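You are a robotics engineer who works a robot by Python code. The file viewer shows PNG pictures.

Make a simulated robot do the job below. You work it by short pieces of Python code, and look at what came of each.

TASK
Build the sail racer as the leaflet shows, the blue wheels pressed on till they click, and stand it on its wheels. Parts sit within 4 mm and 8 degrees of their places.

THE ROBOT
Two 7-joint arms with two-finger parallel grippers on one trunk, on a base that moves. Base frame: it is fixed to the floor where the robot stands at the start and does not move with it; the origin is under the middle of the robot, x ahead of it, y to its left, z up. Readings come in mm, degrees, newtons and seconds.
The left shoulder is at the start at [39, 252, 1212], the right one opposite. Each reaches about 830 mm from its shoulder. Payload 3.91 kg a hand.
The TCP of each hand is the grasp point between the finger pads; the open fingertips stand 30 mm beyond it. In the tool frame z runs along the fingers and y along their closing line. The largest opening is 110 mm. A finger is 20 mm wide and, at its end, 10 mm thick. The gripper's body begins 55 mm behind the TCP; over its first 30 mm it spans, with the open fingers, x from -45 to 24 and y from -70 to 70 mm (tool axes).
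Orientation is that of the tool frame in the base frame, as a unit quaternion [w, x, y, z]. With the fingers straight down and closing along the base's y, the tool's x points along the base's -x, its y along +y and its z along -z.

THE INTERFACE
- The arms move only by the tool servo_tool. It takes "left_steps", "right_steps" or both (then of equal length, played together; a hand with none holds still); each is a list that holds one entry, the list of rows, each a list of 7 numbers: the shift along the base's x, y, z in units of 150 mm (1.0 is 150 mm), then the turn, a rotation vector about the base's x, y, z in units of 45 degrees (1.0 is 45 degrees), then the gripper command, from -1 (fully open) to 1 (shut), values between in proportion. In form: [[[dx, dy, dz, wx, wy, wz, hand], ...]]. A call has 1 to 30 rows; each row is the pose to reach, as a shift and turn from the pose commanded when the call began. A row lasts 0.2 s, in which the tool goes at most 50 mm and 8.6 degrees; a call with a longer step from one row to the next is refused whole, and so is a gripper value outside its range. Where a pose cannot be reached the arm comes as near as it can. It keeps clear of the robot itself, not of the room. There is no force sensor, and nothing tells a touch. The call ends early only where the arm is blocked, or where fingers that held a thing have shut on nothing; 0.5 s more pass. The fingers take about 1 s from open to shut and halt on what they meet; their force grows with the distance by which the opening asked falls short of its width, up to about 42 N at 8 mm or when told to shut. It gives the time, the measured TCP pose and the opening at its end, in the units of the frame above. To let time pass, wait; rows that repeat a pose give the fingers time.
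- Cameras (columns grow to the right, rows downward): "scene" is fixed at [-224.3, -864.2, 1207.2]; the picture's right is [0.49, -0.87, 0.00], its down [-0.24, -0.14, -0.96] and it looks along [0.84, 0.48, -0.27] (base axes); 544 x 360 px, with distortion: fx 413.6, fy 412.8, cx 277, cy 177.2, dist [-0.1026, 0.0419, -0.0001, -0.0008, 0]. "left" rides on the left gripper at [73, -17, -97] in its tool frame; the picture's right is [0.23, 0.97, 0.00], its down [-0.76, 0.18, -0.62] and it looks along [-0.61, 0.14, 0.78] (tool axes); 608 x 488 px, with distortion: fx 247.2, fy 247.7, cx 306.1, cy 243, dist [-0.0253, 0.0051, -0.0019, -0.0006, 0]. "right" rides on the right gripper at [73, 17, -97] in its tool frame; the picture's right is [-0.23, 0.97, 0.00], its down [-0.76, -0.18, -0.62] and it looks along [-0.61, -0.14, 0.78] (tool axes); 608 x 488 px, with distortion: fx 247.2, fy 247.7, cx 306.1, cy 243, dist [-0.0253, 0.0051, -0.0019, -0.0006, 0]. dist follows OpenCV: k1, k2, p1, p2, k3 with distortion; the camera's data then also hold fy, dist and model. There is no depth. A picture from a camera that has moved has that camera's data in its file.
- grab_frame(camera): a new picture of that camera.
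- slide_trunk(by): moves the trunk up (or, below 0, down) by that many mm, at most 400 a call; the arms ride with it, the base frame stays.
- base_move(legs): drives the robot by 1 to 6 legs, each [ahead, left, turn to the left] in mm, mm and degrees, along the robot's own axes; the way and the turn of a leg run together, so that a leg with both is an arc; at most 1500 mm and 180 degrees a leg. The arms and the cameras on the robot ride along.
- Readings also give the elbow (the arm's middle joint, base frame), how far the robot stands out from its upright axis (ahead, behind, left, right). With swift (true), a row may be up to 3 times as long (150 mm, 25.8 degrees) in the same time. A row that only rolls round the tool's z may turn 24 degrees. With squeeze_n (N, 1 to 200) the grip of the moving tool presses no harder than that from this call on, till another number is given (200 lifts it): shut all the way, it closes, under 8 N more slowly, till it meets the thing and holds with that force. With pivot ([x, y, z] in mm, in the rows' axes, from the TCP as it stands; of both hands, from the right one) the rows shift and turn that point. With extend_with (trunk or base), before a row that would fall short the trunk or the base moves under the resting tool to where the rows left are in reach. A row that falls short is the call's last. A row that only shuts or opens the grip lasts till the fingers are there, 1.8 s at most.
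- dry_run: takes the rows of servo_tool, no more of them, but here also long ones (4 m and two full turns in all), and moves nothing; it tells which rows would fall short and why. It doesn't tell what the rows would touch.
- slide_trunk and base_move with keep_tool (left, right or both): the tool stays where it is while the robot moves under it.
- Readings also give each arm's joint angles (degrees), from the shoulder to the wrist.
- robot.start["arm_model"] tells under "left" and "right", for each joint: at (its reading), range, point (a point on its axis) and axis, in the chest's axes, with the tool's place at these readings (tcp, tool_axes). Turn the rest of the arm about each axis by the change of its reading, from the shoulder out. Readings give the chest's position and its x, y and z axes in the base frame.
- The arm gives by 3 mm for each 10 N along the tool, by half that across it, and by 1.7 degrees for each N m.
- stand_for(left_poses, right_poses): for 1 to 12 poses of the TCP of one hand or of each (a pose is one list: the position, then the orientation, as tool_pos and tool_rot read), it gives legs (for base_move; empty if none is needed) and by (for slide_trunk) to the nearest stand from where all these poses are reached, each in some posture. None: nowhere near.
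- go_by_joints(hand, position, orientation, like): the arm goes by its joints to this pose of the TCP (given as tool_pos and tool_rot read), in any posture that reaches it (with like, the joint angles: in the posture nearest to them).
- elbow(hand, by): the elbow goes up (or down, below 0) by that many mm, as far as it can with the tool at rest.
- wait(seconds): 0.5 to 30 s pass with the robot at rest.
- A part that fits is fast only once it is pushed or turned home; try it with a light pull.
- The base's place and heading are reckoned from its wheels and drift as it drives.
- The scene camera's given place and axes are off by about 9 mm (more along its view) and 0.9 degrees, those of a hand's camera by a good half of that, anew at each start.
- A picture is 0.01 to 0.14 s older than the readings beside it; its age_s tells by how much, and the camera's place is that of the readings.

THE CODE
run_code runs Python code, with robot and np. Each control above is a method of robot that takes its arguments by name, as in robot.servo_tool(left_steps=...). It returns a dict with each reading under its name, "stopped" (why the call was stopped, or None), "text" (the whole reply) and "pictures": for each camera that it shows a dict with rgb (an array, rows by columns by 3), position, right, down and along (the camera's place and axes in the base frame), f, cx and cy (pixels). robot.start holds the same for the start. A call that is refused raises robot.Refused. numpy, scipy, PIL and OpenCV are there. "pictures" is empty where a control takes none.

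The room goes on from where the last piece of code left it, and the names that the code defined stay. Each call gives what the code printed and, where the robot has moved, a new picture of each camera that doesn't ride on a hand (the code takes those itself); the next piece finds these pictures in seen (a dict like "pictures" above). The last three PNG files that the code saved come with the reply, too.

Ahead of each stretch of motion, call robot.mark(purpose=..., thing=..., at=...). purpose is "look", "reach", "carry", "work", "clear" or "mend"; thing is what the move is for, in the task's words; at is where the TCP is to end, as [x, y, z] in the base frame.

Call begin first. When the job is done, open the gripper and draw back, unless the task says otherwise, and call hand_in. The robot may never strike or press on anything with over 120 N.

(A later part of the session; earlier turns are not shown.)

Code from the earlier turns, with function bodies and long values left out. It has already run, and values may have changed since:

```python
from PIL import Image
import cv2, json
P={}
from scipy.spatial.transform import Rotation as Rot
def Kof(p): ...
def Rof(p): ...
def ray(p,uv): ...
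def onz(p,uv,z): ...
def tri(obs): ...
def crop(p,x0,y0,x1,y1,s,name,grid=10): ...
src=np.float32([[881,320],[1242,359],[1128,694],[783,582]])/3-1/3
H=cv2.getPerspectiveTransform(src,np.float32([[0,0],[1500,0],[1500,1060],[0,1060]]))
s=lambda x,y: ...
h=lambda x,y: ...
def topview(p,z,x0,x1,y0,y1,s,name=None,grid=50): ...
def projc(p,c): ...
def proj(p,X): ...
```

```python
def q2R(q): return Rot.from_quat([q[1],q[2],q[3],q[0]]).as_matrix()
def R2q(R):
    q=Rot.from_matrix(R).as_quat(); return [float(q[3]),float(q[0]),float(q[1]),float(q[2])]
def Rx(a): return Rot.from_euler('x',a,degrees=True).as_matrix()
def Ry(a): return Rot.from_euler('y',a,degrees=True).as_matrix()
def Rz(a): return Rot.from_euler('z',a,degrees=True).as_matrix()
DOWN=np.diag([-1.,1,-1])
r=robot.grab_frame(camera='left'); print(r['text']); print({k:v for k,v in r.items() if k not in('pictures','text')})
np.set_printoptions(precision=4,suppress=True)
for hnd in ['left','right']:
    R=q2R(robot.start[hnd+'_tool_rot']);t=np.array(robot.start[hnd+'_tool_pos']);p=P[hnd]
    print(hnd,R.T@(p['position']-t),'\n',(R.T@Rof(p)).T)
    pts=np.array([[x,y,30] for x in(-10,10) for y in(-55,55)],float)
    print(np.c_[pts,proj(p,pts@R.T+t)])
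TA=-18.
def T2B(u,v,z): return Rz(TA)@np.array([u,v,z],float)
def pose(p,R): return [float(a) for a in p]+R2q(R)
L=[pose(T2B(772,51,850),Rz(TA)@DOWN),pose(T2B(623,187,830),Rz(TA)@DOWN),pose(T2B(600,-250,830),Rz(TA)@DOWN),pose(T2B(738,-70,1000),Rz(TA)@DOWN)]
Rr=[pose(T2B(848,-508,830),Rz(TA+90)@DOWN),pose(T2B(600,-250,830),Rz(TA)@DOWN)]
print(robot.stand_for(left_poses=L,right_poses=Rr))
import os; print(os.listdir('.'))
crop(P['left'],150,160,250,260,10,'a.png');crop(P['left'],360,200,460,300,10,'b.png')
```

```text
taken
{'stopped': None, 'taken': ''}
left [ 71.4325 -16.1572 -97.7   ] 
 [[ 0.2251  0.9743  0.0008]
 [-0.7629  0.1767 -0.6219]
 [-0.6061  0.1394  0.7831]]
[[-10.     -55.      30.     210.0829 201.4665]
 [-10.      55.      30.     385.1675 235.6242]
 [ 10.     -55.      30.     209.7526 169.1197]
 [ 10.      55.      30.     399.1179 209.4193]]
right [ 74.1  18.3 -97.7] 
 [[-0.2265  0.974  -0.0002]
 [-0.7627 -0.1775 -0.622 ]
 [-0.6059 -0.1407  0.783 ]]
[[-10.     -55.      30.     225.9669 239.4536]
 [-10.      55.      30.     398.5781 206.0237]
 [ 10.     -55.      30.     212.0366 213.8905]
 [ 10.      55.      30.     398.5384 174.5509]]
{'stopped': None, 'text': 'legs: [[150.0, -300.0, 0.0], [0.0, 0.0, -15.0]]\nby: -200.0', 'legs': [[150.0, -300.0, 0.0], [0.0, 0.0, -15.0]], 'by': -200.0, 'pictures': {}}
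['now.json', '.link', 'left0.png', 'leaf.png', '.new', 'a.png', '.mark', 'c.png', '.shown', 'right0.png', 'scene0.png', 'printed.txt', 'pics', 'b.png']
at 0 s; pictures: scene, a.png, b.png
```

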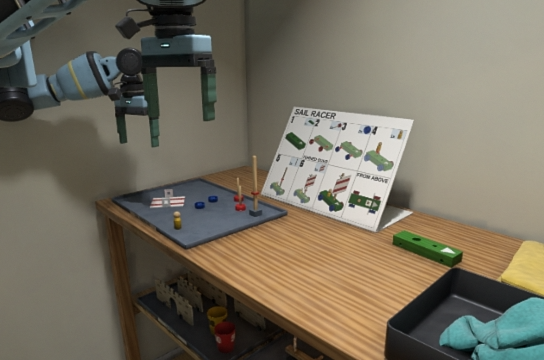

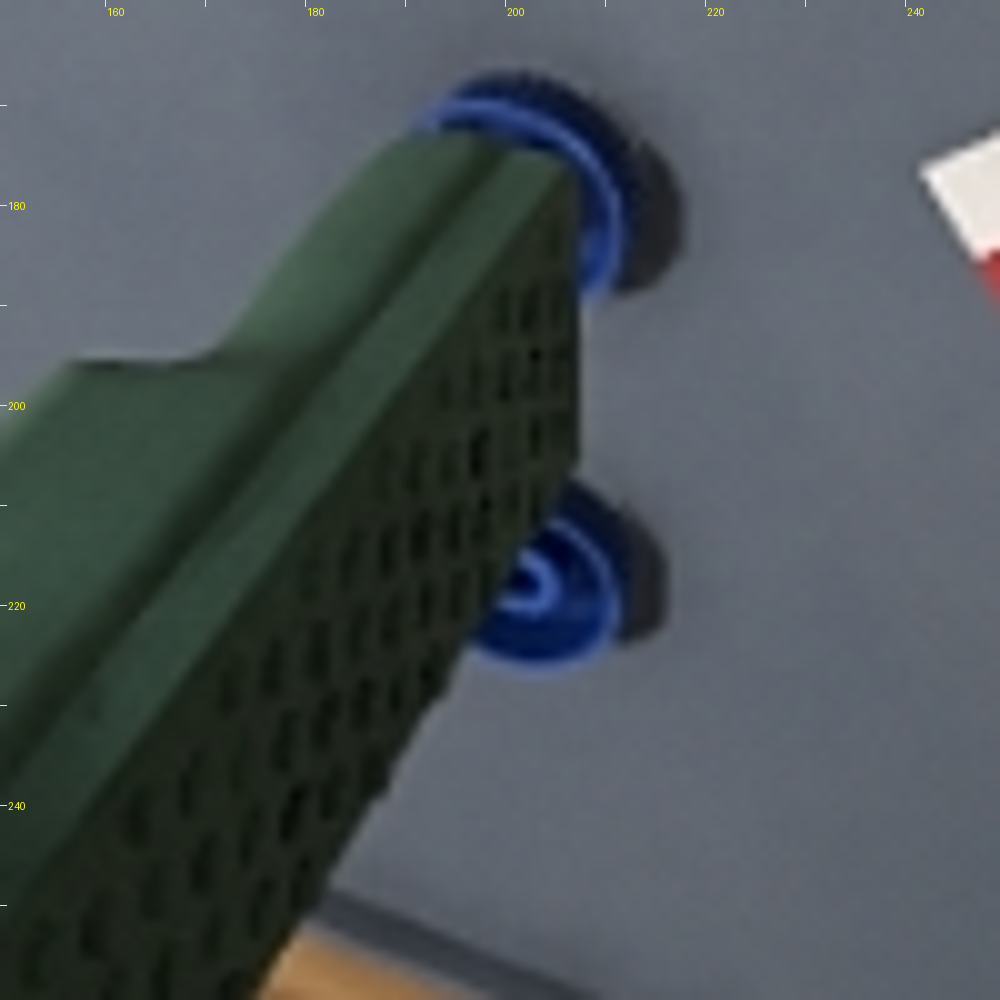

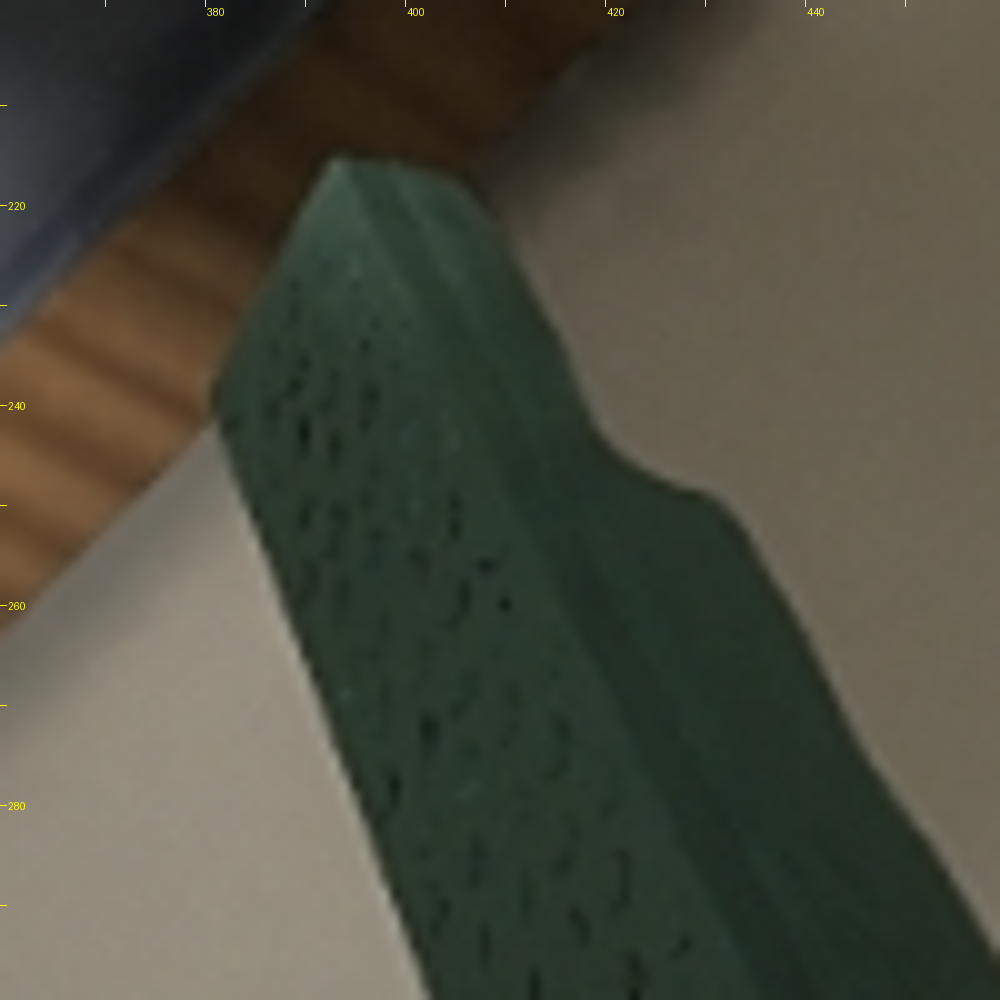

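```python
topview(P['right'],0,-100,800,-1100,600,0.8,'a.png',100)
np.set_printoptions(precision=2,suppress=True)
def rowto(p0,R0,p,R,g):
    return list((np.array(p)-p0)/150)+list(np.degrees(Rot.from_matrix(R@R0.T).as_rotvec())/45)+[g]
pl=np.array(robot.start['left_tool_pos']);pr=np.array(robot.start['right_tool_pos'])
for x in (550,600,650,700,750,800,850):
    r=robot.dry_run(right_steps=[[rowto(pr,DOWN,[x,-252,830],DOWN,-1)]])
    print(x,r['text'])
print({k:v for k,v in r.items() if k not in('pictures','text')})
```

```text
550 right hand would fall short: row 1 (row 1: joint 1, 2 at its end (1 is at the shoulder); short by 32.0 mm and 0.0 degrees; another posture of the arm reaches the last pose; with extend_with the robot looks for a place from which the rows are in reach)
600 right hand would fall short: row 1 (row 1: joint 1, 2 at its end (1 is at the shoulder); short by 67.0 mm and 0.0 degrees; another posture of the arm reaches the last pose; with extend_with the robot looks for a place from which the rows are in reach)
650 right hand would fall short: row 1 (row 1: joint 1, 2 at its end (1 is at the shoulder); short by 105.0 mm and 0.0 degrees; another posture of the arm reaches the last pose; with extend_with the robot looks for a place from which the rows are in reach)
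700 right hand would fall short: row 1 (row 1: joint 1, 2 at its end (1 is at the shoulder); short by 146.0 mm and 0.0 degrees; the last pose is in reach with the trunk moved by -100.0 mm; with extend_with the robot looks for a place from which the rows are in reach)
750 right hand would fall short: row 1 (row 1: joint 1, 2 at its end (1 is at the shoulder); short by 188.0 mm and 0.0 degrees; no clear posture reaches the last pose from here; it does with the base 100.0 mm ahead and 0.0 to the left and the trunk moved by -150.0; with extend_with the robot looks for a place from which the rows are in reach)
800 right hand would fall short: row 1 (row 1: joint 1, 2 at its end (1 is at the shoulder); short by 232.0 mm and 0.0 degrees; no clear posture reaches the last pose from here; it does with the base 200.0 mm ahead and 0.0 to the left; with extend_with the robot looks for a place from which the rows are in reach)
850 right hand would fall short: row 1 (row 1: joint 1, 2 at its end (1 is at the shoulder); short by 277.0 mm and 0.0 degrees; no clear posture reaches the last pose from here; it does with the base 200.0 mm ahead and 0.0 to the left and the trunk moved by -150.0; with extend_with the robot looks for a place from which the rows are in reach)
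{'stopped': None, 'right hand would fall short': 'row 1 (row 1: joint 1, 2 at its end (1 is at the shoulder); short by 277.0 mm and 0.0 degrees; no clear posture reaches the last pose from here; it does with the base 200.0 mm ahead and 0.0 to the left and the trunk moved by -150.0; with extend_with the robot looks for a place from which the rows are in reach)'}
at 0 s; pictures: scene, a.png
```

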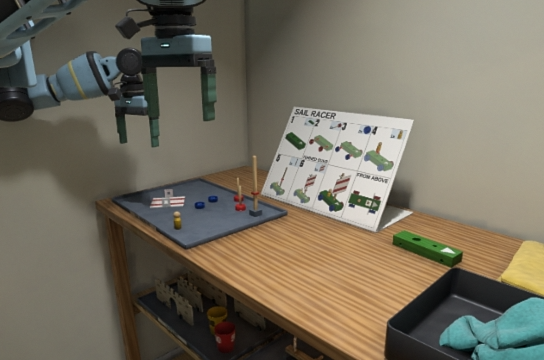

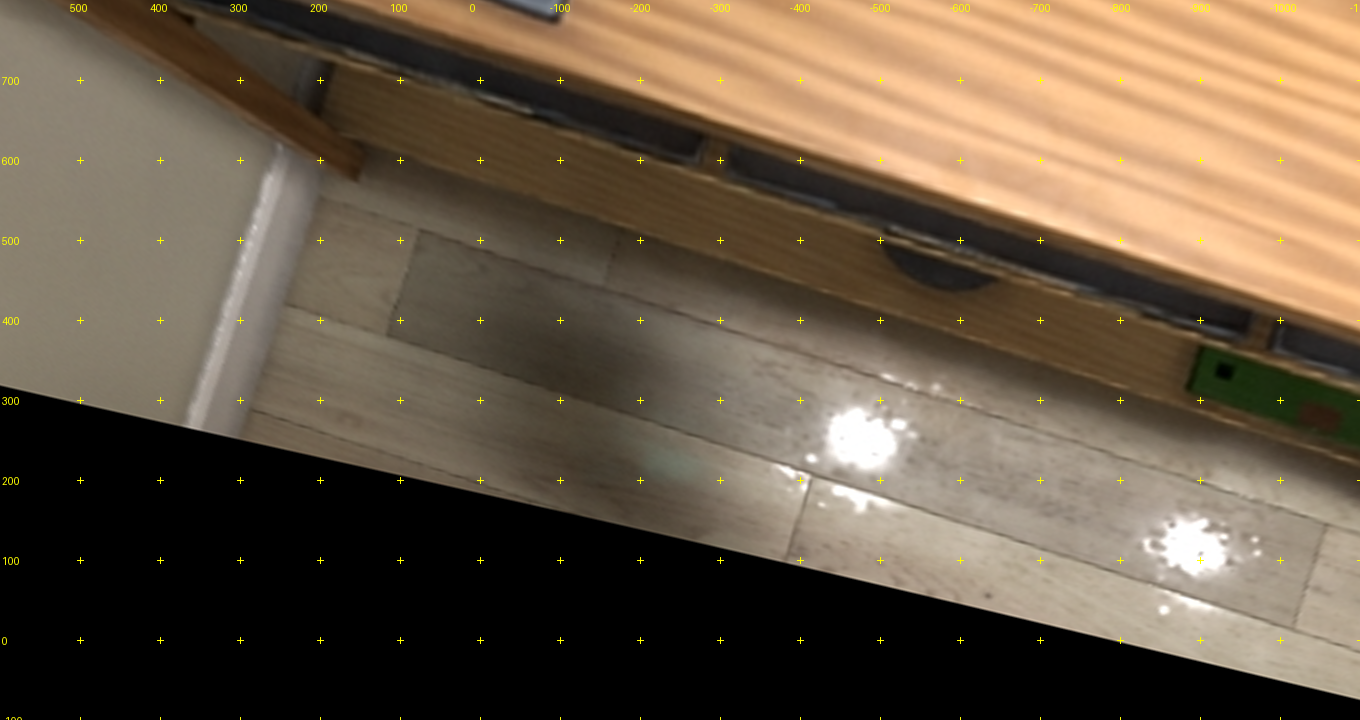

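```python
from scipy.optimize import least_squares
AM=robot.start['arm_model']
def rodr(a,t):
    K=np.array([[0,-a[2],a[1]],[a[2],0,-a[0]],[-a[1],a[0],0]]); return np.eye(3)+np.sin(t)*K+(1-np.cos(t))*K@K
AMn={h:dict(at=np.array(AM[h]['at']),pt=np.array(AM[h]['point']),ax=np.array([np.array(a)/np.linalg.norm(a) for a in AM[h]['axis']]),rng=np.array(AM[h]['range']),tcp=np.array(AM[h]['tcp']),R=Rot.from_matrix(np.array(AM[h]['tool_axes']).T).as_matrix()) for h in AM}
def fk(h,q,ch):
    m=AMn[h];R=ch[1].copy();t=np.array(ch[0],float);pts=[];axs=[]
    for i in range(7):
        pts.append(R@m['pt'][i]+t);axs.append(R@m['ax'][i])
        Ri=rodr(m['ax'][i],np.radians(q[i]-m['at'][i])); t=t+R@(m['pt'][i]-Ri@m['pt'][i]); R=R@Ri
    return R@m['tcp']+t,R@m['R'],np.array(pts),np.array(axs)
def chest_of(r): return (np.array(r['chest position'],float),Rot.from_matrix(np.array(r['chest axes']).T).as_matrix())
ch0=chest_of(robot.start)
for hh in('left','right'):
    p,R,pts,_=fk(hh,robot.start[hh+'_joint angles'],ch0);print(p,R2q(R),pts[3],robot.start[hh+'_tool_pos'])
def ik(h,p,R,ch,q0,it=60,center=0.0):
    m=AMn[h];q=np.array(q0,float);mid=m['rng'].mean(1);hw=(m['rng'][:,1]-m['rng'][:,0])/2
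    for k in range(it):
        pp,RR,pts,axs=fk(h,q,ch)
        e=np.r_[p-pp,200*Rot.from_matrix(R@RR.T).as_rotvec()]
        if np.linalg.norm(e)<0.05 and (center==0 or k>it-10): break
        J=np.r_[np.cross(axs,pp-pts).T,200*axs.T]
        Ji=J.T@np.linalg.inv(J@J.T+25*np.eye(6))
        dq=np.degrees(Ji@e)
        if center and k<it-10: dq+=(np.eye(7)-Ji@J)@(-center*((q-mid)/hw)**5)
        n=np.abs(dq).max()
        if n>20:dq*=20/n
        q=np.clip(q+dq,m['rng'][:,0],m['rng'][:,1])
    return q,np.linalg.norm(e),pts[3]
def sols(h,p,R,ch,n=14):
    m=AMn[h];out=[];rs=np.random.RandomState(0)
    for i in range(n):
        q0=m['rng'].mean(1)+(rs.rand(7)-.5)*(m['rng'][:,1]-m['rng'][:,0])*0.9
        q,e,el=ik(h,p,R,ch,q0,70,center=15)
        if e<0.5 and not any(np.abs(q-o[0]).max()<20 for o in out):
            out.append((q,np.minimum(q-m['rng'][:,0],m['rng'][:,1]-q).min(),el))
    return sorted(out,key=lambda o:-o[1])
# plan in table frame
chT=(np.array([210+18,-300,1218.]),ch0[1])
def show(name,h,p,R,ch=None):
    print(name)
    for q,mg,el in sols(h,np.array(p,float),R,ch or chT)[:3]: print('   ',q.round(0),'margin',round(mg),'elbow',el.round(0))
show('R chassis yaw+90','right',[848,-508,830],Rz(90)@DOWN)
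show('R chassis yaw-90','right',[848,-508,830],Rz(-90)@DOWN)
show('R handover','right',[620,-320,980],Rx(45)@DOWN)
show('R handover flip','right',[620,-320,980],Rx(45)@Rz(180)@DOWN)
show('L handover','left',[620,-280,980],Rx(-45)@DOWN)
show('L axle','left',[735,-8,880],DOWN)
show('L site','left',[620,-280,860],DOWN)
show('L site -45','left',[620,-280,860],Rz(-45)@DOWN)
show('R site','right',[620,-300,840],DOWN)
```

```text
[ 565.07   -9.28 1005.18] [-0.0008608703483549157, -0.0007040393721904651, 0.9999993758532211, 0.00010734977459008584] [ 354.28  202.3  1118.68] [567.5, -9.1, 1004.5]
[ 313.86 -387.26 1130.87] [0.00021333378257986664, 0.00012489232482601367, 0.9999999494366728, 0.0002000431358749729] [  62.33 -566.22 1325.98] [316.3, -386.5, 1129.9]
R chassis yaw+90
    [ 83.   9. -62.  31.  58. -81. -71.] margin 29 elbow [ 555. -580. 1086.]
    [ 89.  11. -88.  31. -98.  74. 111.] margin 29 elbow [ 563. -587. 1109.]
    [ 78.   5. -38.  31.  35. -86. -76.] margin 28 elbow [ 548. -564. 1068.]
R chassis yaw-90
    [ 85.  10. -70.  31.  65. -79. 110.] margin 29 elbow [ 557. -583. 1092.]
    [ 90.  11. -89.  31. -97.  74. -69.] margin 29 elbow [ 564. -587. 1110.]
    [ 77.   3. -27.  31.  24. -87. 101.] margin 26 elbow [ 546. -555. 1062.]
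R handover
    [  75.   37.  -68.  114.  -97.   59. -113.] margin 30 elbow [ 490. -731. 1068.]
    [ 65.  32. -55. 114.  78. -69.  65.] margin 30 elbow [ 473. -710. 1023.]
R handover flip
    [ 114.   36. -116.  114.  -74.   25.   63.] margin 30 elbow [ 532. -726. 1231.]
    [ 73.  36. -65. 114. -98.  61.  67.] margin 30 elbow [ 487. -727. 1059.]
    [  81.   39.  -75.  114.   86.  -53. -112.] margin 30 elbow [ 498. -737. 1093.]
L handover
    [ 65.  32. -55. 114.  78. -69.  65.] margin 30 elbow [ 473.  110. 1023.]
    [  75.   37.  -68.  114.  -97.   59. -113.] margin 30 elbow [ 490.  130. 1068.]
L axle
    [  94.   45.  -94.   86.  -99.   76. -138.] margin 34 elbow [ 495.  168. 1151.]
    [ 85.  45. -80.  86.  75. -83.  40.] margin 32 elbow [ 485.  167. 1118.]
    [  55.  -14.   24.   86.  -27. -114.  -25.] margin 1 elbow [ 465. -116.  968.]
L site
    [  95.   15. -103.   97. -105.   76.  -95.] margin 38 elbow [ 566.   12. 1132.]
    [ 80.  16. -84.  97.  63. -91.  79.] margin 24 elbow [ 537.   17. 1060.]
L site -45
    [ 89.  16. -96.  97.  71. -81.  38.] margin 34 elbow [ 557.   17. 1105.]
    [  98.   15. -107.   97. -102.   73. -139.] margin 33 elbow [ 570.    8. 1148.]
R site
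    [  92.   12. -103.   93. -106.   75.  -95.] margin 35 elbow [ 565. -591. 1117.]
    [ 77.  13. -84.  93.  60. -90.  78.] margin 25 elbow [ 533. -596. 1044.]
at 0 s; pictures: none, as the robot has not moved
```

```python
for uu in (850,900,950,1000,1050):
    r=robot.stand_for(right_poses=[pose(T2B(uu,-508,850),Rz(TA-90)@DOWN)])
    print(uu,r['text'].replace('\n',' '), (Rz(-TA)@np.array(r['legs'][0][:2]+[0]))[:2] if r.get('legs') else None)
L=[pose(T2B(772,51,880),Rz(TA)@DOWN),pose(T2B(623,187,830),Rz(TA)@DOWN),pose(T2B(620,-280,850),Rz(TA)@DOWN),pose(T2B(738,-70,1000),Rz(TA)@DOWN)]
Rr=[pose(T2B(848,-508,830),Rz(TA-90)@DOWN),pose(T2B(620,-300,830),Rz(TA+180)@DOWN)]
print(robot.stand_for(left_poses=L,right_poses=Rr)['text'])
# mast top height
o,d=ray(P['scene'],(254,155.5)); t=np.hypot(680-o[0],-285-o[1])/np.hypot(d[0],d[1]); print(o+t*d)
o,d=ray(P['scene'],(255,213)); t=np.hypot(680-o[0],-285-o[1])/np.hypot(d[0],d[1]); print(o+t*d)
```

```text
850 legs: [[150.0, -225.0, 0.0]] by: -100.0 [ 212.19 -167.64]
900 legs: [[150.0, -300.0, 0.0]] by: -200.0 [ 235.36 -238.96]
950 legs: [[150.0, -300.0, 0.0], [0.0, 0.0, 15.0]] by: -200.0 [ 235.36 -238.96]
1000 legs: [[150.0, -300.0, 0.0], [0.0, 0.0, 30.0]] by: -200.0 [ 235.36 -238.96]
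1050 legs: [[150.0, -300.0, 0.0], [0.0, 0.0, 30.0]] by: -200.0 [ 235.36 -238.96]
legs: [[150.0, -300.0, 0.0], [0.0, 0.0, -15.0]]
by: -200.0
[ 677.35 -280.88  962.97]
[ 677.49 -281.1   799.82]
at 0 s; pictures: scene
```

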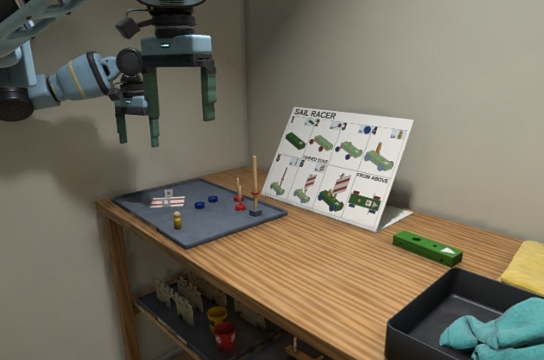

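```python
FR=[]   # all frames: dict(cam,pic,pos,R,gap,tag)
ST={k:v for k,v in robot.start.items() if k not in('pictures','arm_model')}
for c in ['scene','left','right']:
    FR.append(dict(cam=c,pic=P[c],st=dict(ST),tag='start',stand=0))
def upd(r):
    for k,v in r.items():
        if k!='pictures': ST[k]=v
    return r
def snap(tag,cams=('left','right')):
    out=[]
    for c in cams:
        p=robot.grab_frame(camera=c)['pictures'][c];P[c]=p
        FR.append(dict(cam=c,pic=p,st=dict(ST),tag=tag,stand=1));out.append(len(FR)-1)
        Image.fromarray(p['rgb']).resize((p['rgb'].shape[1]*2,p['rgb'].shape[0]*2),Image.LANCZOS).save(c+'.png')
    print(tag,dict(zip(cams,out)));return out
d=T2B(125,-300,0)-np.array([1.2,2.9,0]); leg=Rz(9)@d/0.996
print(leg)
robot.mark(purpose='reach',thing='sail racer parts',at=[float(a) for a in T2B(782,-312,1004)])
r=upd(robot.base_move(legs=[[float(leg[0]),float(leg[1]),-18.1],[90,0,0]]))
print(r['text'])
snap('stand',('scene','left','right'))
```

```text
[  76.1  -320.19    0.  ]
time_s: 4.7
left_tool_pos: [647.6, -542.3, 1005.1]
left_tool_rot: [-0.001, 0.158, 0.987, 0.0]
left_finger_gap: 110.1
left_joint angles: [88.3, -4.2, -54.3, 57.9, 52.2, -107.9, 49.7]
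left_elbow: [513.5, -274.0, 1118.5]
right_tool_pos: [291.8, -821.0, 1130.1]
right_tool_rot: [0.001, 0.159, 0.987, 0.0]
right_finger_gap: 110.0
right_joint angles: [20.0, 108.9, 9.9, 129.9, -67.8, 86.9, -139.4]
right_elbow: [-6.1, -912.0, 1324.2]
trunk travel left (down, up): [-467.0, 47.0]
robot x, y, heading: [111.1, -358.7, -17.9]
stands out: [618.0, 280.0, 314.0, 644.0]
chest position: [130.3, -363.1, 1217.5]
chest axes: [[0.9048, -0.2977, -0.3046], [0.3126, 0.9499, 0.0], [0.2893, -0.0952, 0.9525]]
stand {'scene': 3, 'left': 4, 'right': 5}
at 5 s; pictures: scene, scene.png, left.png, right.png
```

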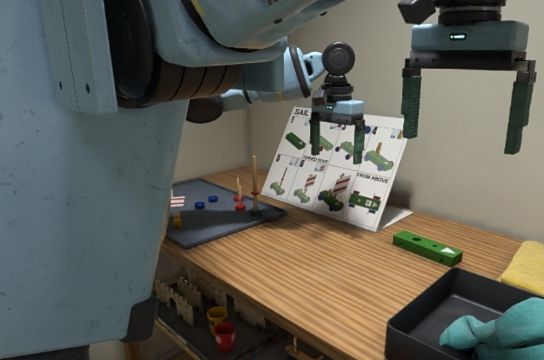

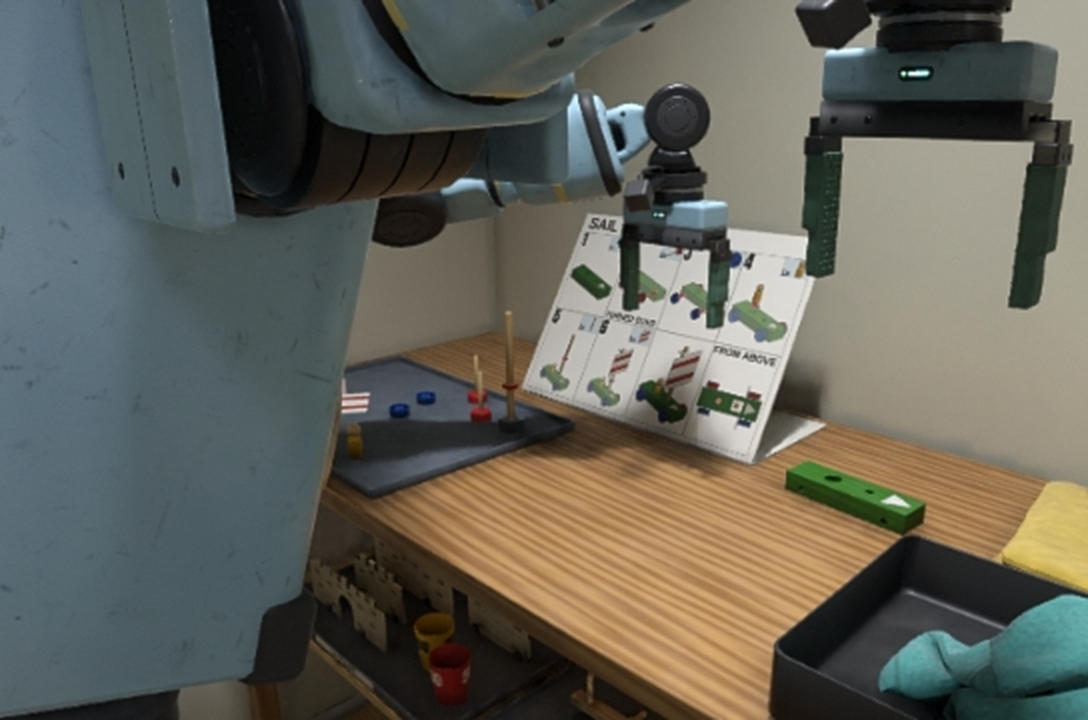

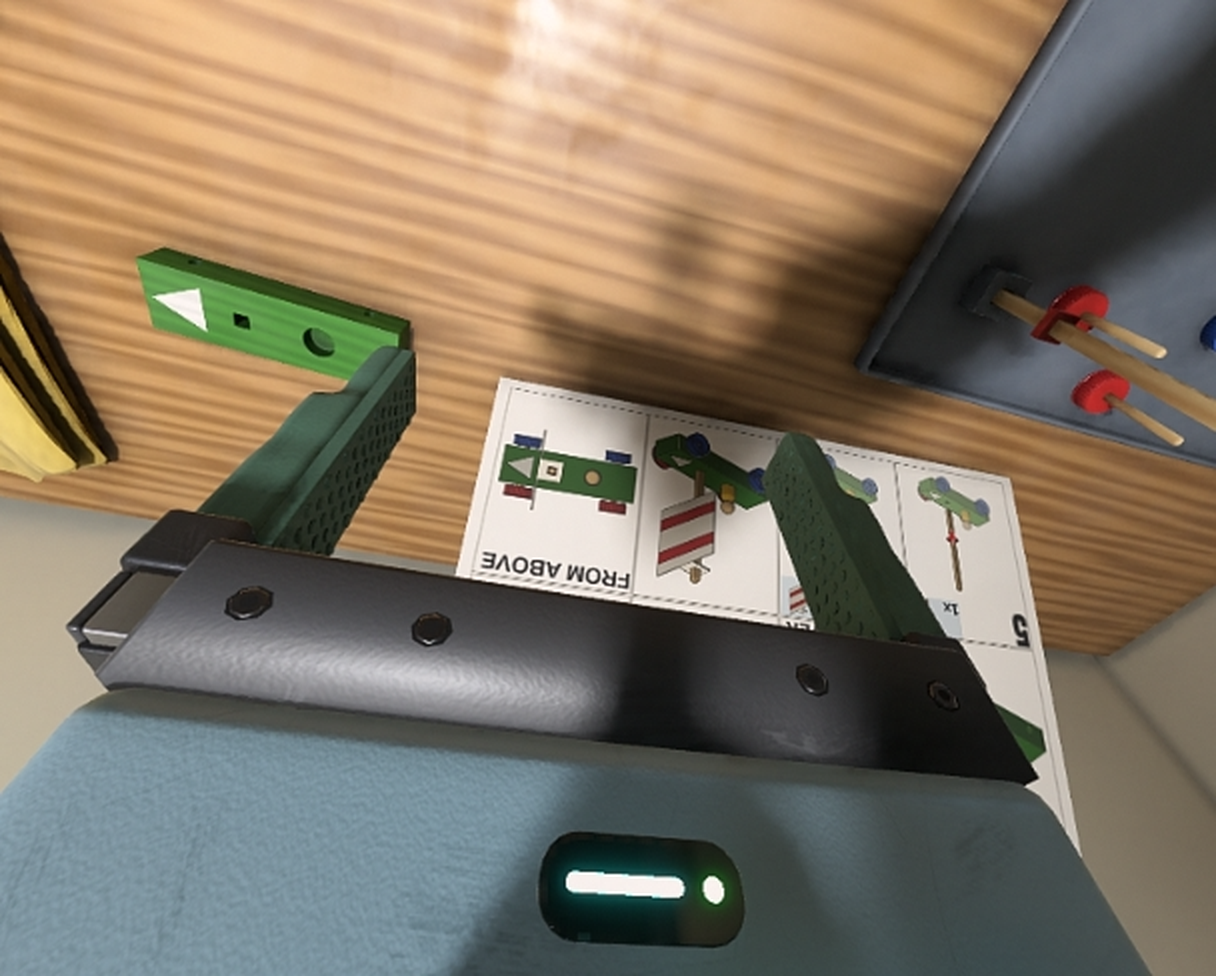

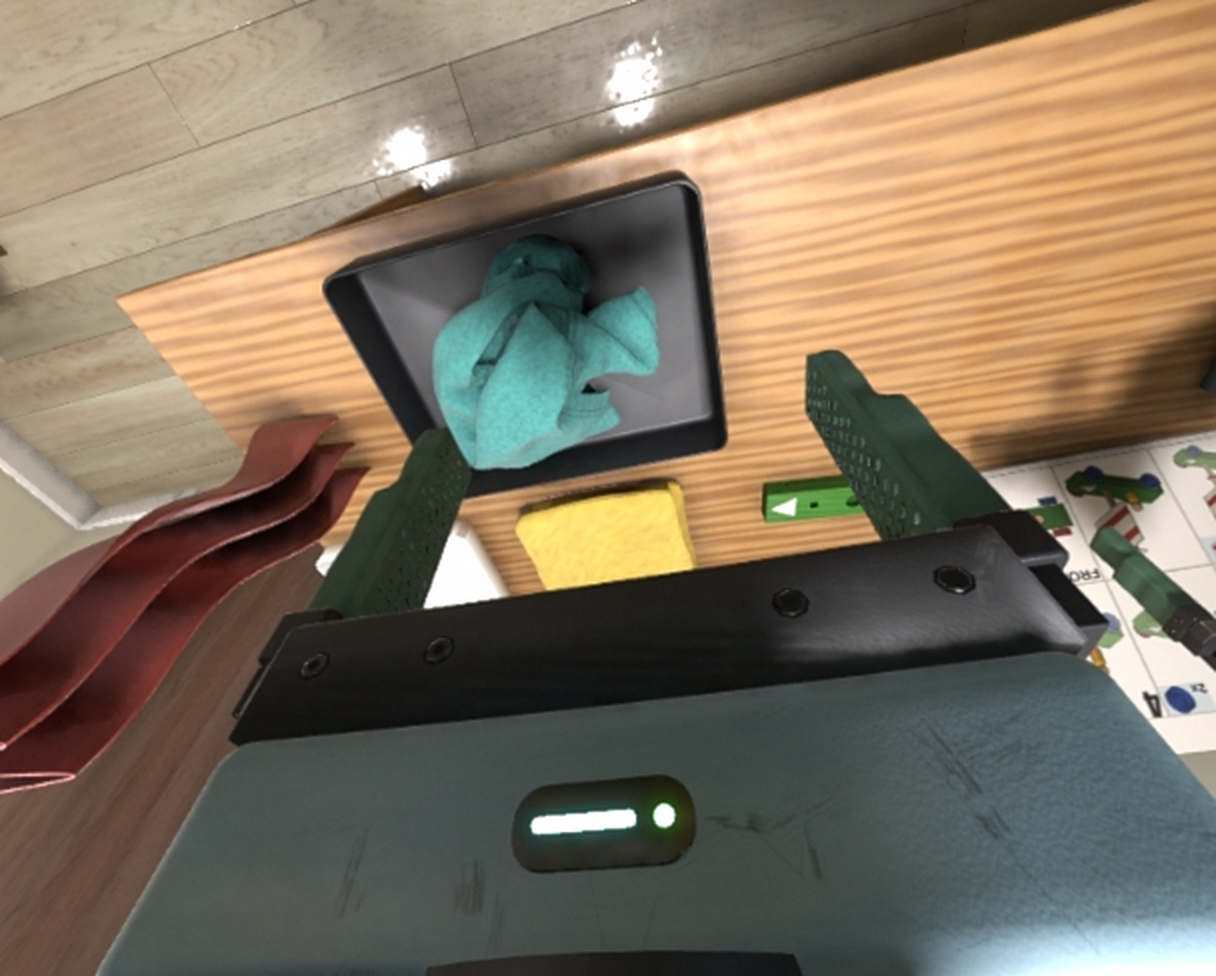

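```python
im=crop(P['left'],220,180,520,330,5,'a.png',0); im.rotate(180).save('a.png')
crop(P['left'],60,115,220,200,9,'b.png')
crop(P['left'],420,110,608,240,7,'c.png')
np.set_printoptions(precision=4,suppress=True)
for hnd in ['left','right']:
    R=q2R(ST[hnd+'_tool_rot']);t=np.array(ST[hnd+'_tool_pos']);p=P[hnd]
    print(hnd,R.T@(p['position']-t),'\n',(R.T@Rof(p)).T, Rz(-TA)@t)
```

```text
left [ 71.3542 -16.9924 -97.5538] 
 [[ 0.2265  0.974   0.0008]
 [-0.7586  0.177  -0.6271]
 [-0.611   0.1414  0.7789]] [ 783.4841 -315.6385 1005.1   ]
right [ 72.5344  16.1051 -97.6383] 
 [[-0.2248  0.9744  0.0008]
 [-0.7625 -0.1754 -0.6227]
 [-0.6067 -0.1405  0.7824]] [ 531.2212 -690.6462 1130.1   ]
at 5 s; pictures: a.png, b.png, c.png
```

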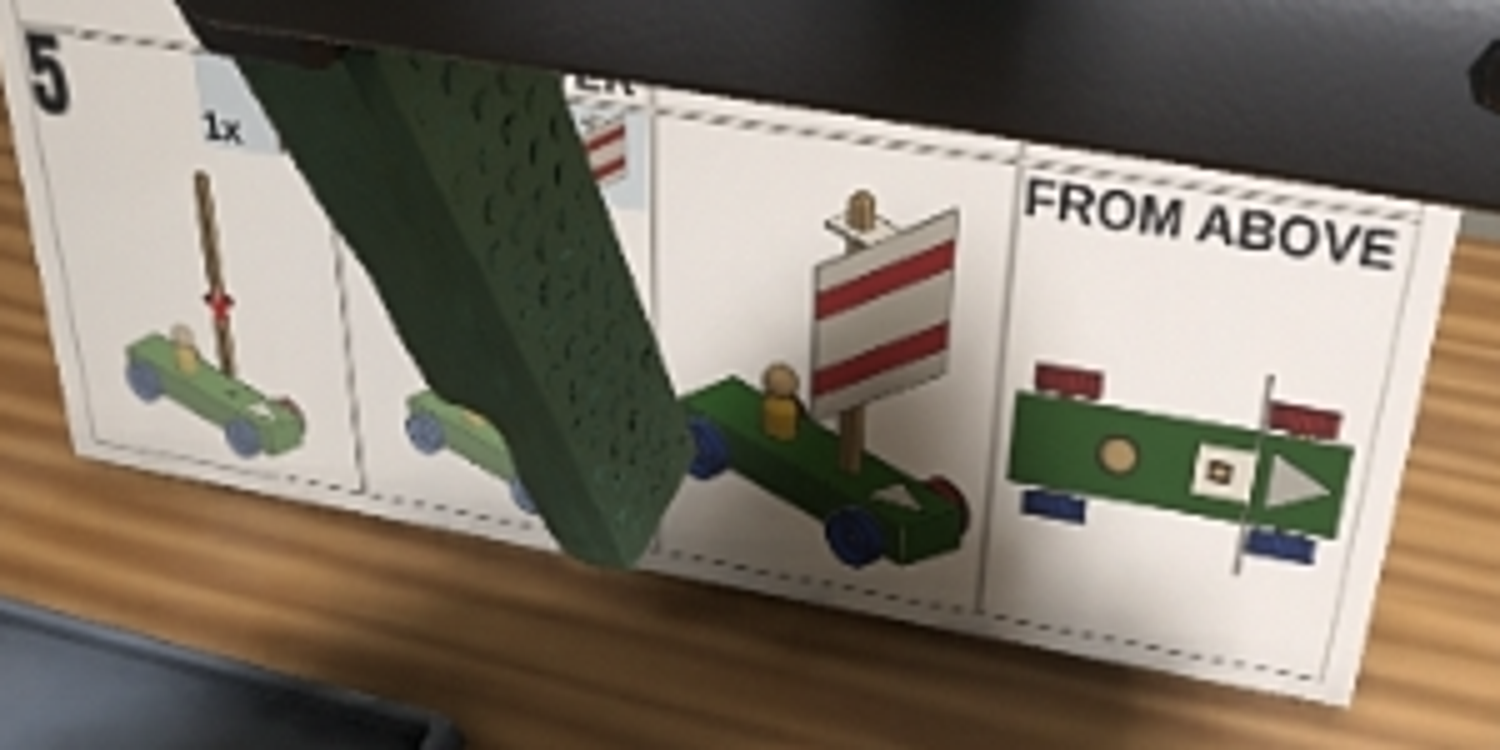

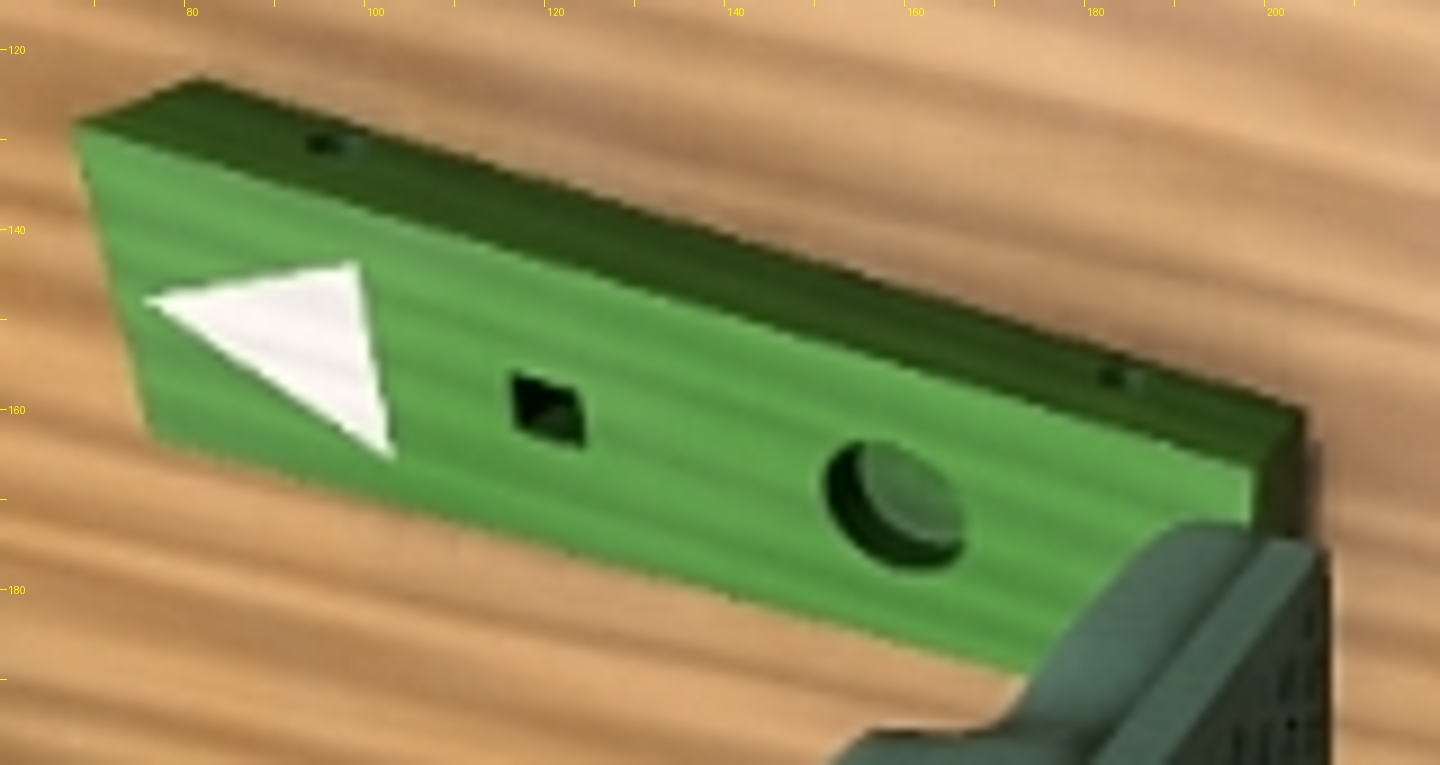

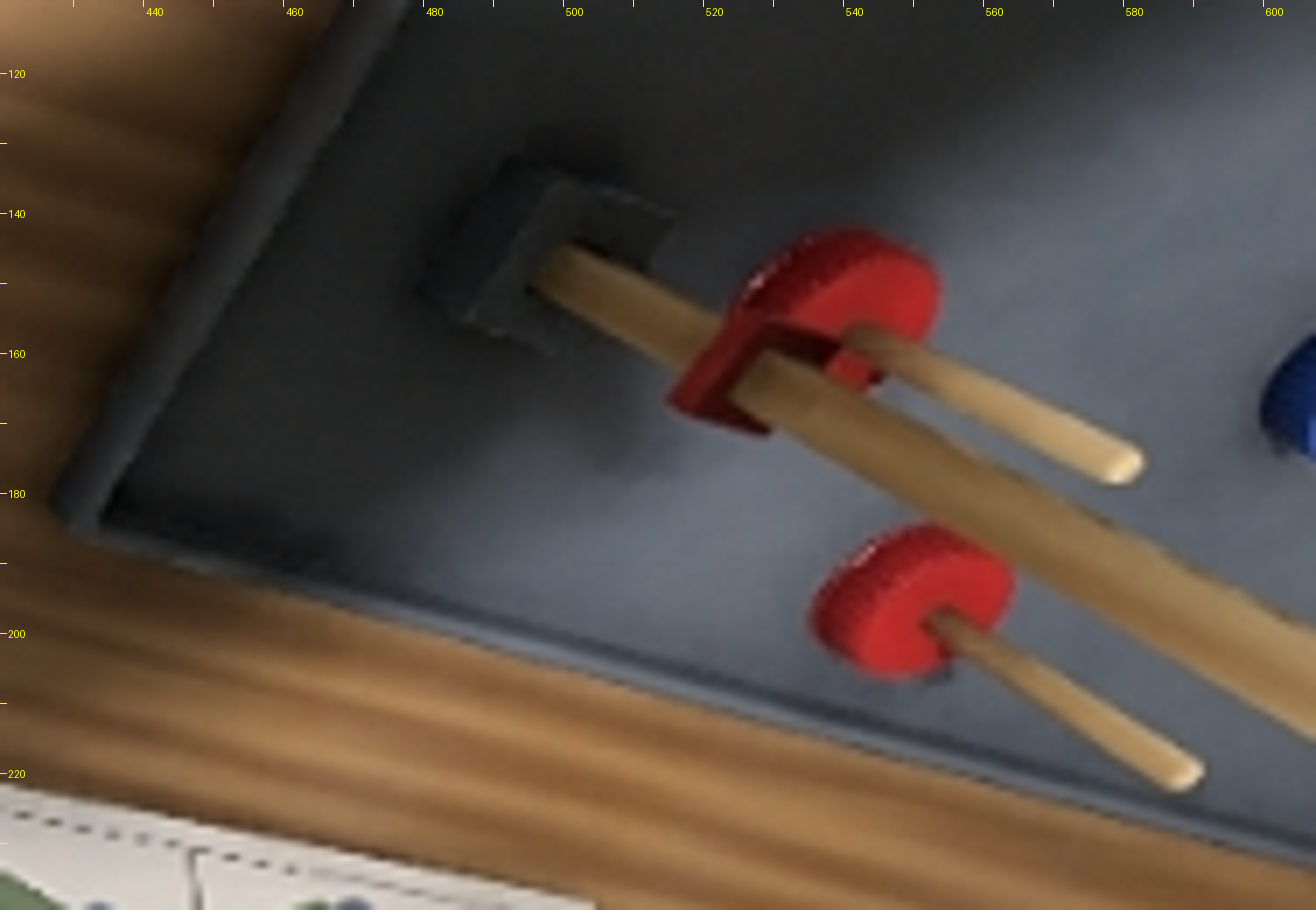

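```python
B2T=Rz(-TA)
for f in FR:
    if f['cam']!='scene':
        p=f['pic'];M=B2T if f['stand'] else np.eye(3)
        print(f['cam'],f['tag'],M@p['position'],M@p['right'],M@p['down'],M@p['along'],M@f['st'][f['cam']+'_tool_pos'])
for i in range(3):
    p=robot.grab_frame(camera='left')['pictures']['left'];print(p['position'],p['along'],np.abs(p['rgb'].astype(float)-P['left']['rgb']).mean())
print(ST)
```

```text
left start [ 496.1  -25.4 1102.2] [-0.2271  0.9739 -0.0008] [0.7625 0.1782 0.622 ] [ 0.6058  0.1406 -0.7831] [ 567.5   -9.1 1004.5]
right start [ 242.2 -368.2 1227.6] [0.2264 0.974  0.0002] [ 0.7626 -0.1775  0.622 ] [ 0.6058 -0.1407 -0.783 ] [ 316.3 -386.5 1129.9]
left stand [ 712.2671 -332.3644 1102.8   ] [-0.2234  0.9748 -0.0007] [0.7605 0.1746 0.6256] [ 0.6098  0.1392 -0.7801] [ 783.4841 -315.6385 1005.1   ]
right stand [ 458.5801 -674.1881 1227.6   ] [0.2299 0.9732 0.    ] [ 0.7604 -0.1796  0.6242] [ 0.6075 -0.1435 -0.7813] [ 531.2212 -690.6462 1130.1   ]
[ 574.7 -536.2 1102.8] [ 0.623  -0.0561 -0.7801] 6.789495029838942
[ 574.7 -536.2 1102.8] [ 0.623  -0.0561 -0.7801] 4.272931945642796
[ 574.7 -536.2 1102.8] [ 0.623  -0.0561 -0.7801] 6.81194613711533
{'stopped': None, 'text': 'time_s: 4.7\nleft_tool_pos: [647.6, -542.3, 1005.1]\nleft_tool_rot: [-0.001, 0.158, 0.987, 0.0]\nleft_finger_gap: 110.1\nleft_joint angles: [88.3, -4.2, -54.3, 57.9, 52.2, -107.9, 49.7]\nleft_elbow: [513.5, -274.0, 1118.5]\nright_tool_pos: [291.8, -821.0, 1130.1]\nright_tool_rot: [0.001, 0.159, 0.987, 0.0]\nright_finger_gap: 110.0\nright_joint angles: [20.0, 108.9, 9.9, 129.9, -67.8, 86.9, -139.4]\nright_elbow: [-6.1, -912.0, 1324.2]\ntrunk travel left (down, up): [-467.0, 47.0]\nrobot x, y, heading: [111.1, -358.7, -17.9]\nstands out: [618.0, 280.0, 314.0, 644.0]\nchest position: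 [130.3, -363.1, 1217.5]\nchest axes: [[0.9048, -0.2977, -0.3046], [0.3126, 0.9499, 0.0], [0.2893, -0.0952, 0.9525]]', 'time_s': 4.7, 'left_tool_pos': [647.6, -542.3, 1005.1], 'left_tool_rot': [-0.001, 0.158, 0.987, 0.0], 'left_finger_gap': 110.1, 'left_joint angles': [88.3, -4.2, -54.3, 57.9, 52.2, -107.9, 49.7], 'left_elbow': [513.5, -274.0, 1118.5], 'right_tool_pos': [291.8, -821.0, 1130.1], 'right_tool_rot': [0.001, 0.159, 0.987, 0.0], 'right_finger_gap': 110.0, 'right_joint angles': [20.0, 108.9, 9.9, 129.9, -67.8, 86.9, -139.4], 'right_elbow': [-6.1, -912.0, 1324.2], 'trunk travel left (down, up)': [-467.0, 47.0], 'robot x, y, heading': [111.1, -358.7, -17.9], 'stands out': [618.0, 280.0, 314.0, 644.0], 'chest position': [130.3, -363.1, 1217.5], 'chest axes': [[0.9048, -0.2977, -0.3046], [0.3126, 0.9499, 0.0], [0.2893, -0.0952, 0.9525]]}
at 5 s; pictures: none, as the robot has not moved
```

```python
np.set_printoptions(precision=2,suppress=True)
def toT(p):
    q=dict(p)
    for k in('position','right','down','along'): q[k]=B2T@np.array(p[k])
    return q
def chestT():
    c=chest_of(ST); return (B2T@c[0],B2T@c[1])
S0,L0,R0,S1,L1,R1=[toT(f['pic']) for f in FR[:6]]
print('arrow tip',tri([(L1,(75.3,148)),(R1,h(771,510))]), tri([(L1,(75.3,148)),(S0,(455,252.5))]))
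print('sq hole',tri([(L1,(120.3,160)),(R1,h(814,505))]))
print('front corner',tri([(L1,(67.3,128.3)),(R1,h(766,493))]))
print('axle1 tip',tri([(L1,(580,175.7)),(L0,(90,212))]))
print('red1',tri([(L1,(542,157.5)),(L0,(118,190.3))]))
print('leaflet corner',tri([(L1,h(500,377)),(R0,h(509,580))]))
for uv in [(67.3,128.3),(198.5,167),(75.8,163)]: print(onz(L1,uv,820))
ch=chestT();print(ch)
qR=np.array(ST['right_joint angles'])
qg,e,el=ik('right',np.array([845,-543,900.]),Rz(-90)@DOWN,ch,[90,11,-89,31,-97,74,-69],70,center=15);print(qg,e,el)
for s_ in np.linspace(0,1,9):
    p,R,pts,_=fk('right',qR+(qg-qR)*s_,ch);print(p,R[:,2],pts[3])
```

```text
arrow tip (array([ 866.35, -583.35,  801.81]), [0.9, 0.9]) (array([ 857.86, -568.85,  819.88]), [0.1, 0.1])
sq hole (array([ 871.54, -534.26,  799.83]), [0.5, 0.5])
front corner (array([ 844.5 , -587.38,  797.61]), [2.0, 2.0])
axle1 tip (array([749.47, -14.95, 848.83]), [2.0, 2.0])
red1 (array([749.31, -14.55, 791.84]), [2.3, 2.3])
leaflet corner (array([ 896.38, -377.02,  759.76]), [0.9, 0.9])
[ 836.68 -570.22  820.  ]
[ 849.96 -431.5   820.  ]
[ 876.95 -574.34  820.  ]
(array([ 236.13, -305.06, 1217.5 ]), array([[ 0.95,  0.  ,  0.3 ],
       [-0.  ,  1.  , -0.  ],
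       [-0.3 ,  0.  ,  0.95]]))
[ 97.53  22.94 -93.41  51.15 -92.76  78.37 -61.43] 1.8165384295013925e-05 [ 566.71 -660.44 1153.32]
[ 530.5  -692.42 1130.26] [ 0.  0. -1.] [ 278.18 -870.45 1325.21]
[ 565.08 -728.77 1101.89] [ 0.06  0.18 -0.98] [ 272.89 -886.9  1262.31]
[ 600.21 -746.29 1054.91] [ 0.08  0.33 -0.94] [ 288.43 -889.4  1200.46]
[ 638.6  -737.31  998.81] [ 0.07  0.43 -0.9 ] [ 322.77 -877.93 1147.52]
[ 679.03 -703.39  945.17] [ 0.02  0.49 -0.87] [ 371.17 -853.31 1109.94]
[ 718.63 -654.37  903.05] [-0.04  0.47 -0.88] [ 426.97 -817.04 1091.83]
[ 756.85 -604.27  877.91] [-0.09  0.39 -0.92] [ 482.69 -771.19 1094.46]
[ 797.31 -565.37  874.37] [-0.09  0.22 -0.97] [ 531.2  -718.15 1116.27]
[ 845. -543.  900.] [ 0.  0. -1.] [ 566.71 -660.44 1153.32]
at 5 s; pictures: none, as the robot has not moved
```

```python
def avgpic(c,n=8):
    acc=0
    for i in range(n):
        p=robot.grab_frame(camera=c)['pictures'][c];acc=acc+p['rgb'].astype(np.float32)
    p=dict(p);p['img']=acc/n;p['rgb']=np.clip(np.round(acc/n),0,255).astype(np.uint8);return p
import time
t0=time.time()
for i,c in((3,'scene'),(4,'left'),(5,'right')): FR[i]['pic']=avgpic(c,6)
print(time.time()-t0)
for f in FR[:3]: f['pic']=dict(f['pic']);f['pic']['img']=f['pic']['rgb'].astype(np.float32)
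from PIL import ImageDraw
def tiles(items,name,half=12,s=12,cols=5,gam=1.0):
    n=len(items);w=(2*half+1)*s;rows=(n+cols-1)//cols
    out=Image.new('RGB',(w*min(cols,n),w*rows))
    for k,it in enumerate(items):
        i,uv=it[0],it[1];img=FR[i]['pic']['img']
        x0=int(round(uv[0]))-half;y0=int(round(uv[1]))-half
        M=np.array([[1/s,0,x0-.5+.5/s],[0,1/s,y0-.5+.5/s]])
        t=cv2.warpAffine(img,M,(w,w),flags=cv2.INTER_CUBIC|cv2.WARP_INVERSE_MAP)
        t=np.clip(t,0,255);t=255*(t/max(t.max(),1))**gam
        im=Image.fromarray(t.astype(np.uint8));d=ImageDraw.Draw(im)
        a,b=(uv[0]-x0+.5)*s,(uv[1]-y0+.5)*s
        for dx,dy in((1,0),(-1,0),(0,1),(0,-1)): d.line([a+dx*4,b+dy*4,a+dx*s,b+dy*s],fill=(255,0,255))
        d.text((3,3),f'{i} {it[2] if len(it)>2 else ""} {uv[0]:.1f},{uv[1]:.1f}',fill=(0,255,255));d.rectangle([0,0,w-1,w-1],outline=(0,0,0))
        out.paste(im,((k%cols)*w,(k//cols)*w))
    out.save(name)
tiles([(4,(206.8,174.8)),(4,(207.3,205.5)),(4,(393,215)),(4,(380.5,239)),(4,h(215,541)),
       (5,h(446,427)),(5,h(471,472)),(5,h(806,355)),(5,h(806,412)),(5,h(991,525)),
       (4,h(248,602)),(4,h(431,629)),(4,h(812,679)),(4,h(943,695)),(4,h(957,650)),
       (5,h(314,664)),(5,h(438,649)),(5,h(790,602)),(5,h(954,579)),(5,h(293,628))],'a.png',gam=.7)
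tiles([(0,s(1128,694),'lfR'),(4,h(500,377),'lfR'),(2,h(509,580),'lfR'),(0,s(783,582),'lfL'),(4,h(1011,477),'lfL'),
       (0,(455,252.5),'tip'),(4,(75.3,148),'tip'),(5,h(771,510),'tip'),(1,(90,212),'ax1'),(4,(580,175.7),'ax1'),
       (1,(305.5,147.2),'sA'),(2,(511.7,207),'sA'),(0,(149.3,207.2),'sA'),(1,(329.2,201.3),'sB'),(2,(527.2,228),'sB'),
       (0,(152.5,197.5),'sB'),(1,(241.3,176.3),'sC'),(0,(183,205.4),'sC'),(1,(271.2,223.7),'sD'),(0,(184.7,195.8),'sD')],'b.png',gam=.8)
```

```text
12.36931824684143
at 5 s; pictures: a.png, b.png
```

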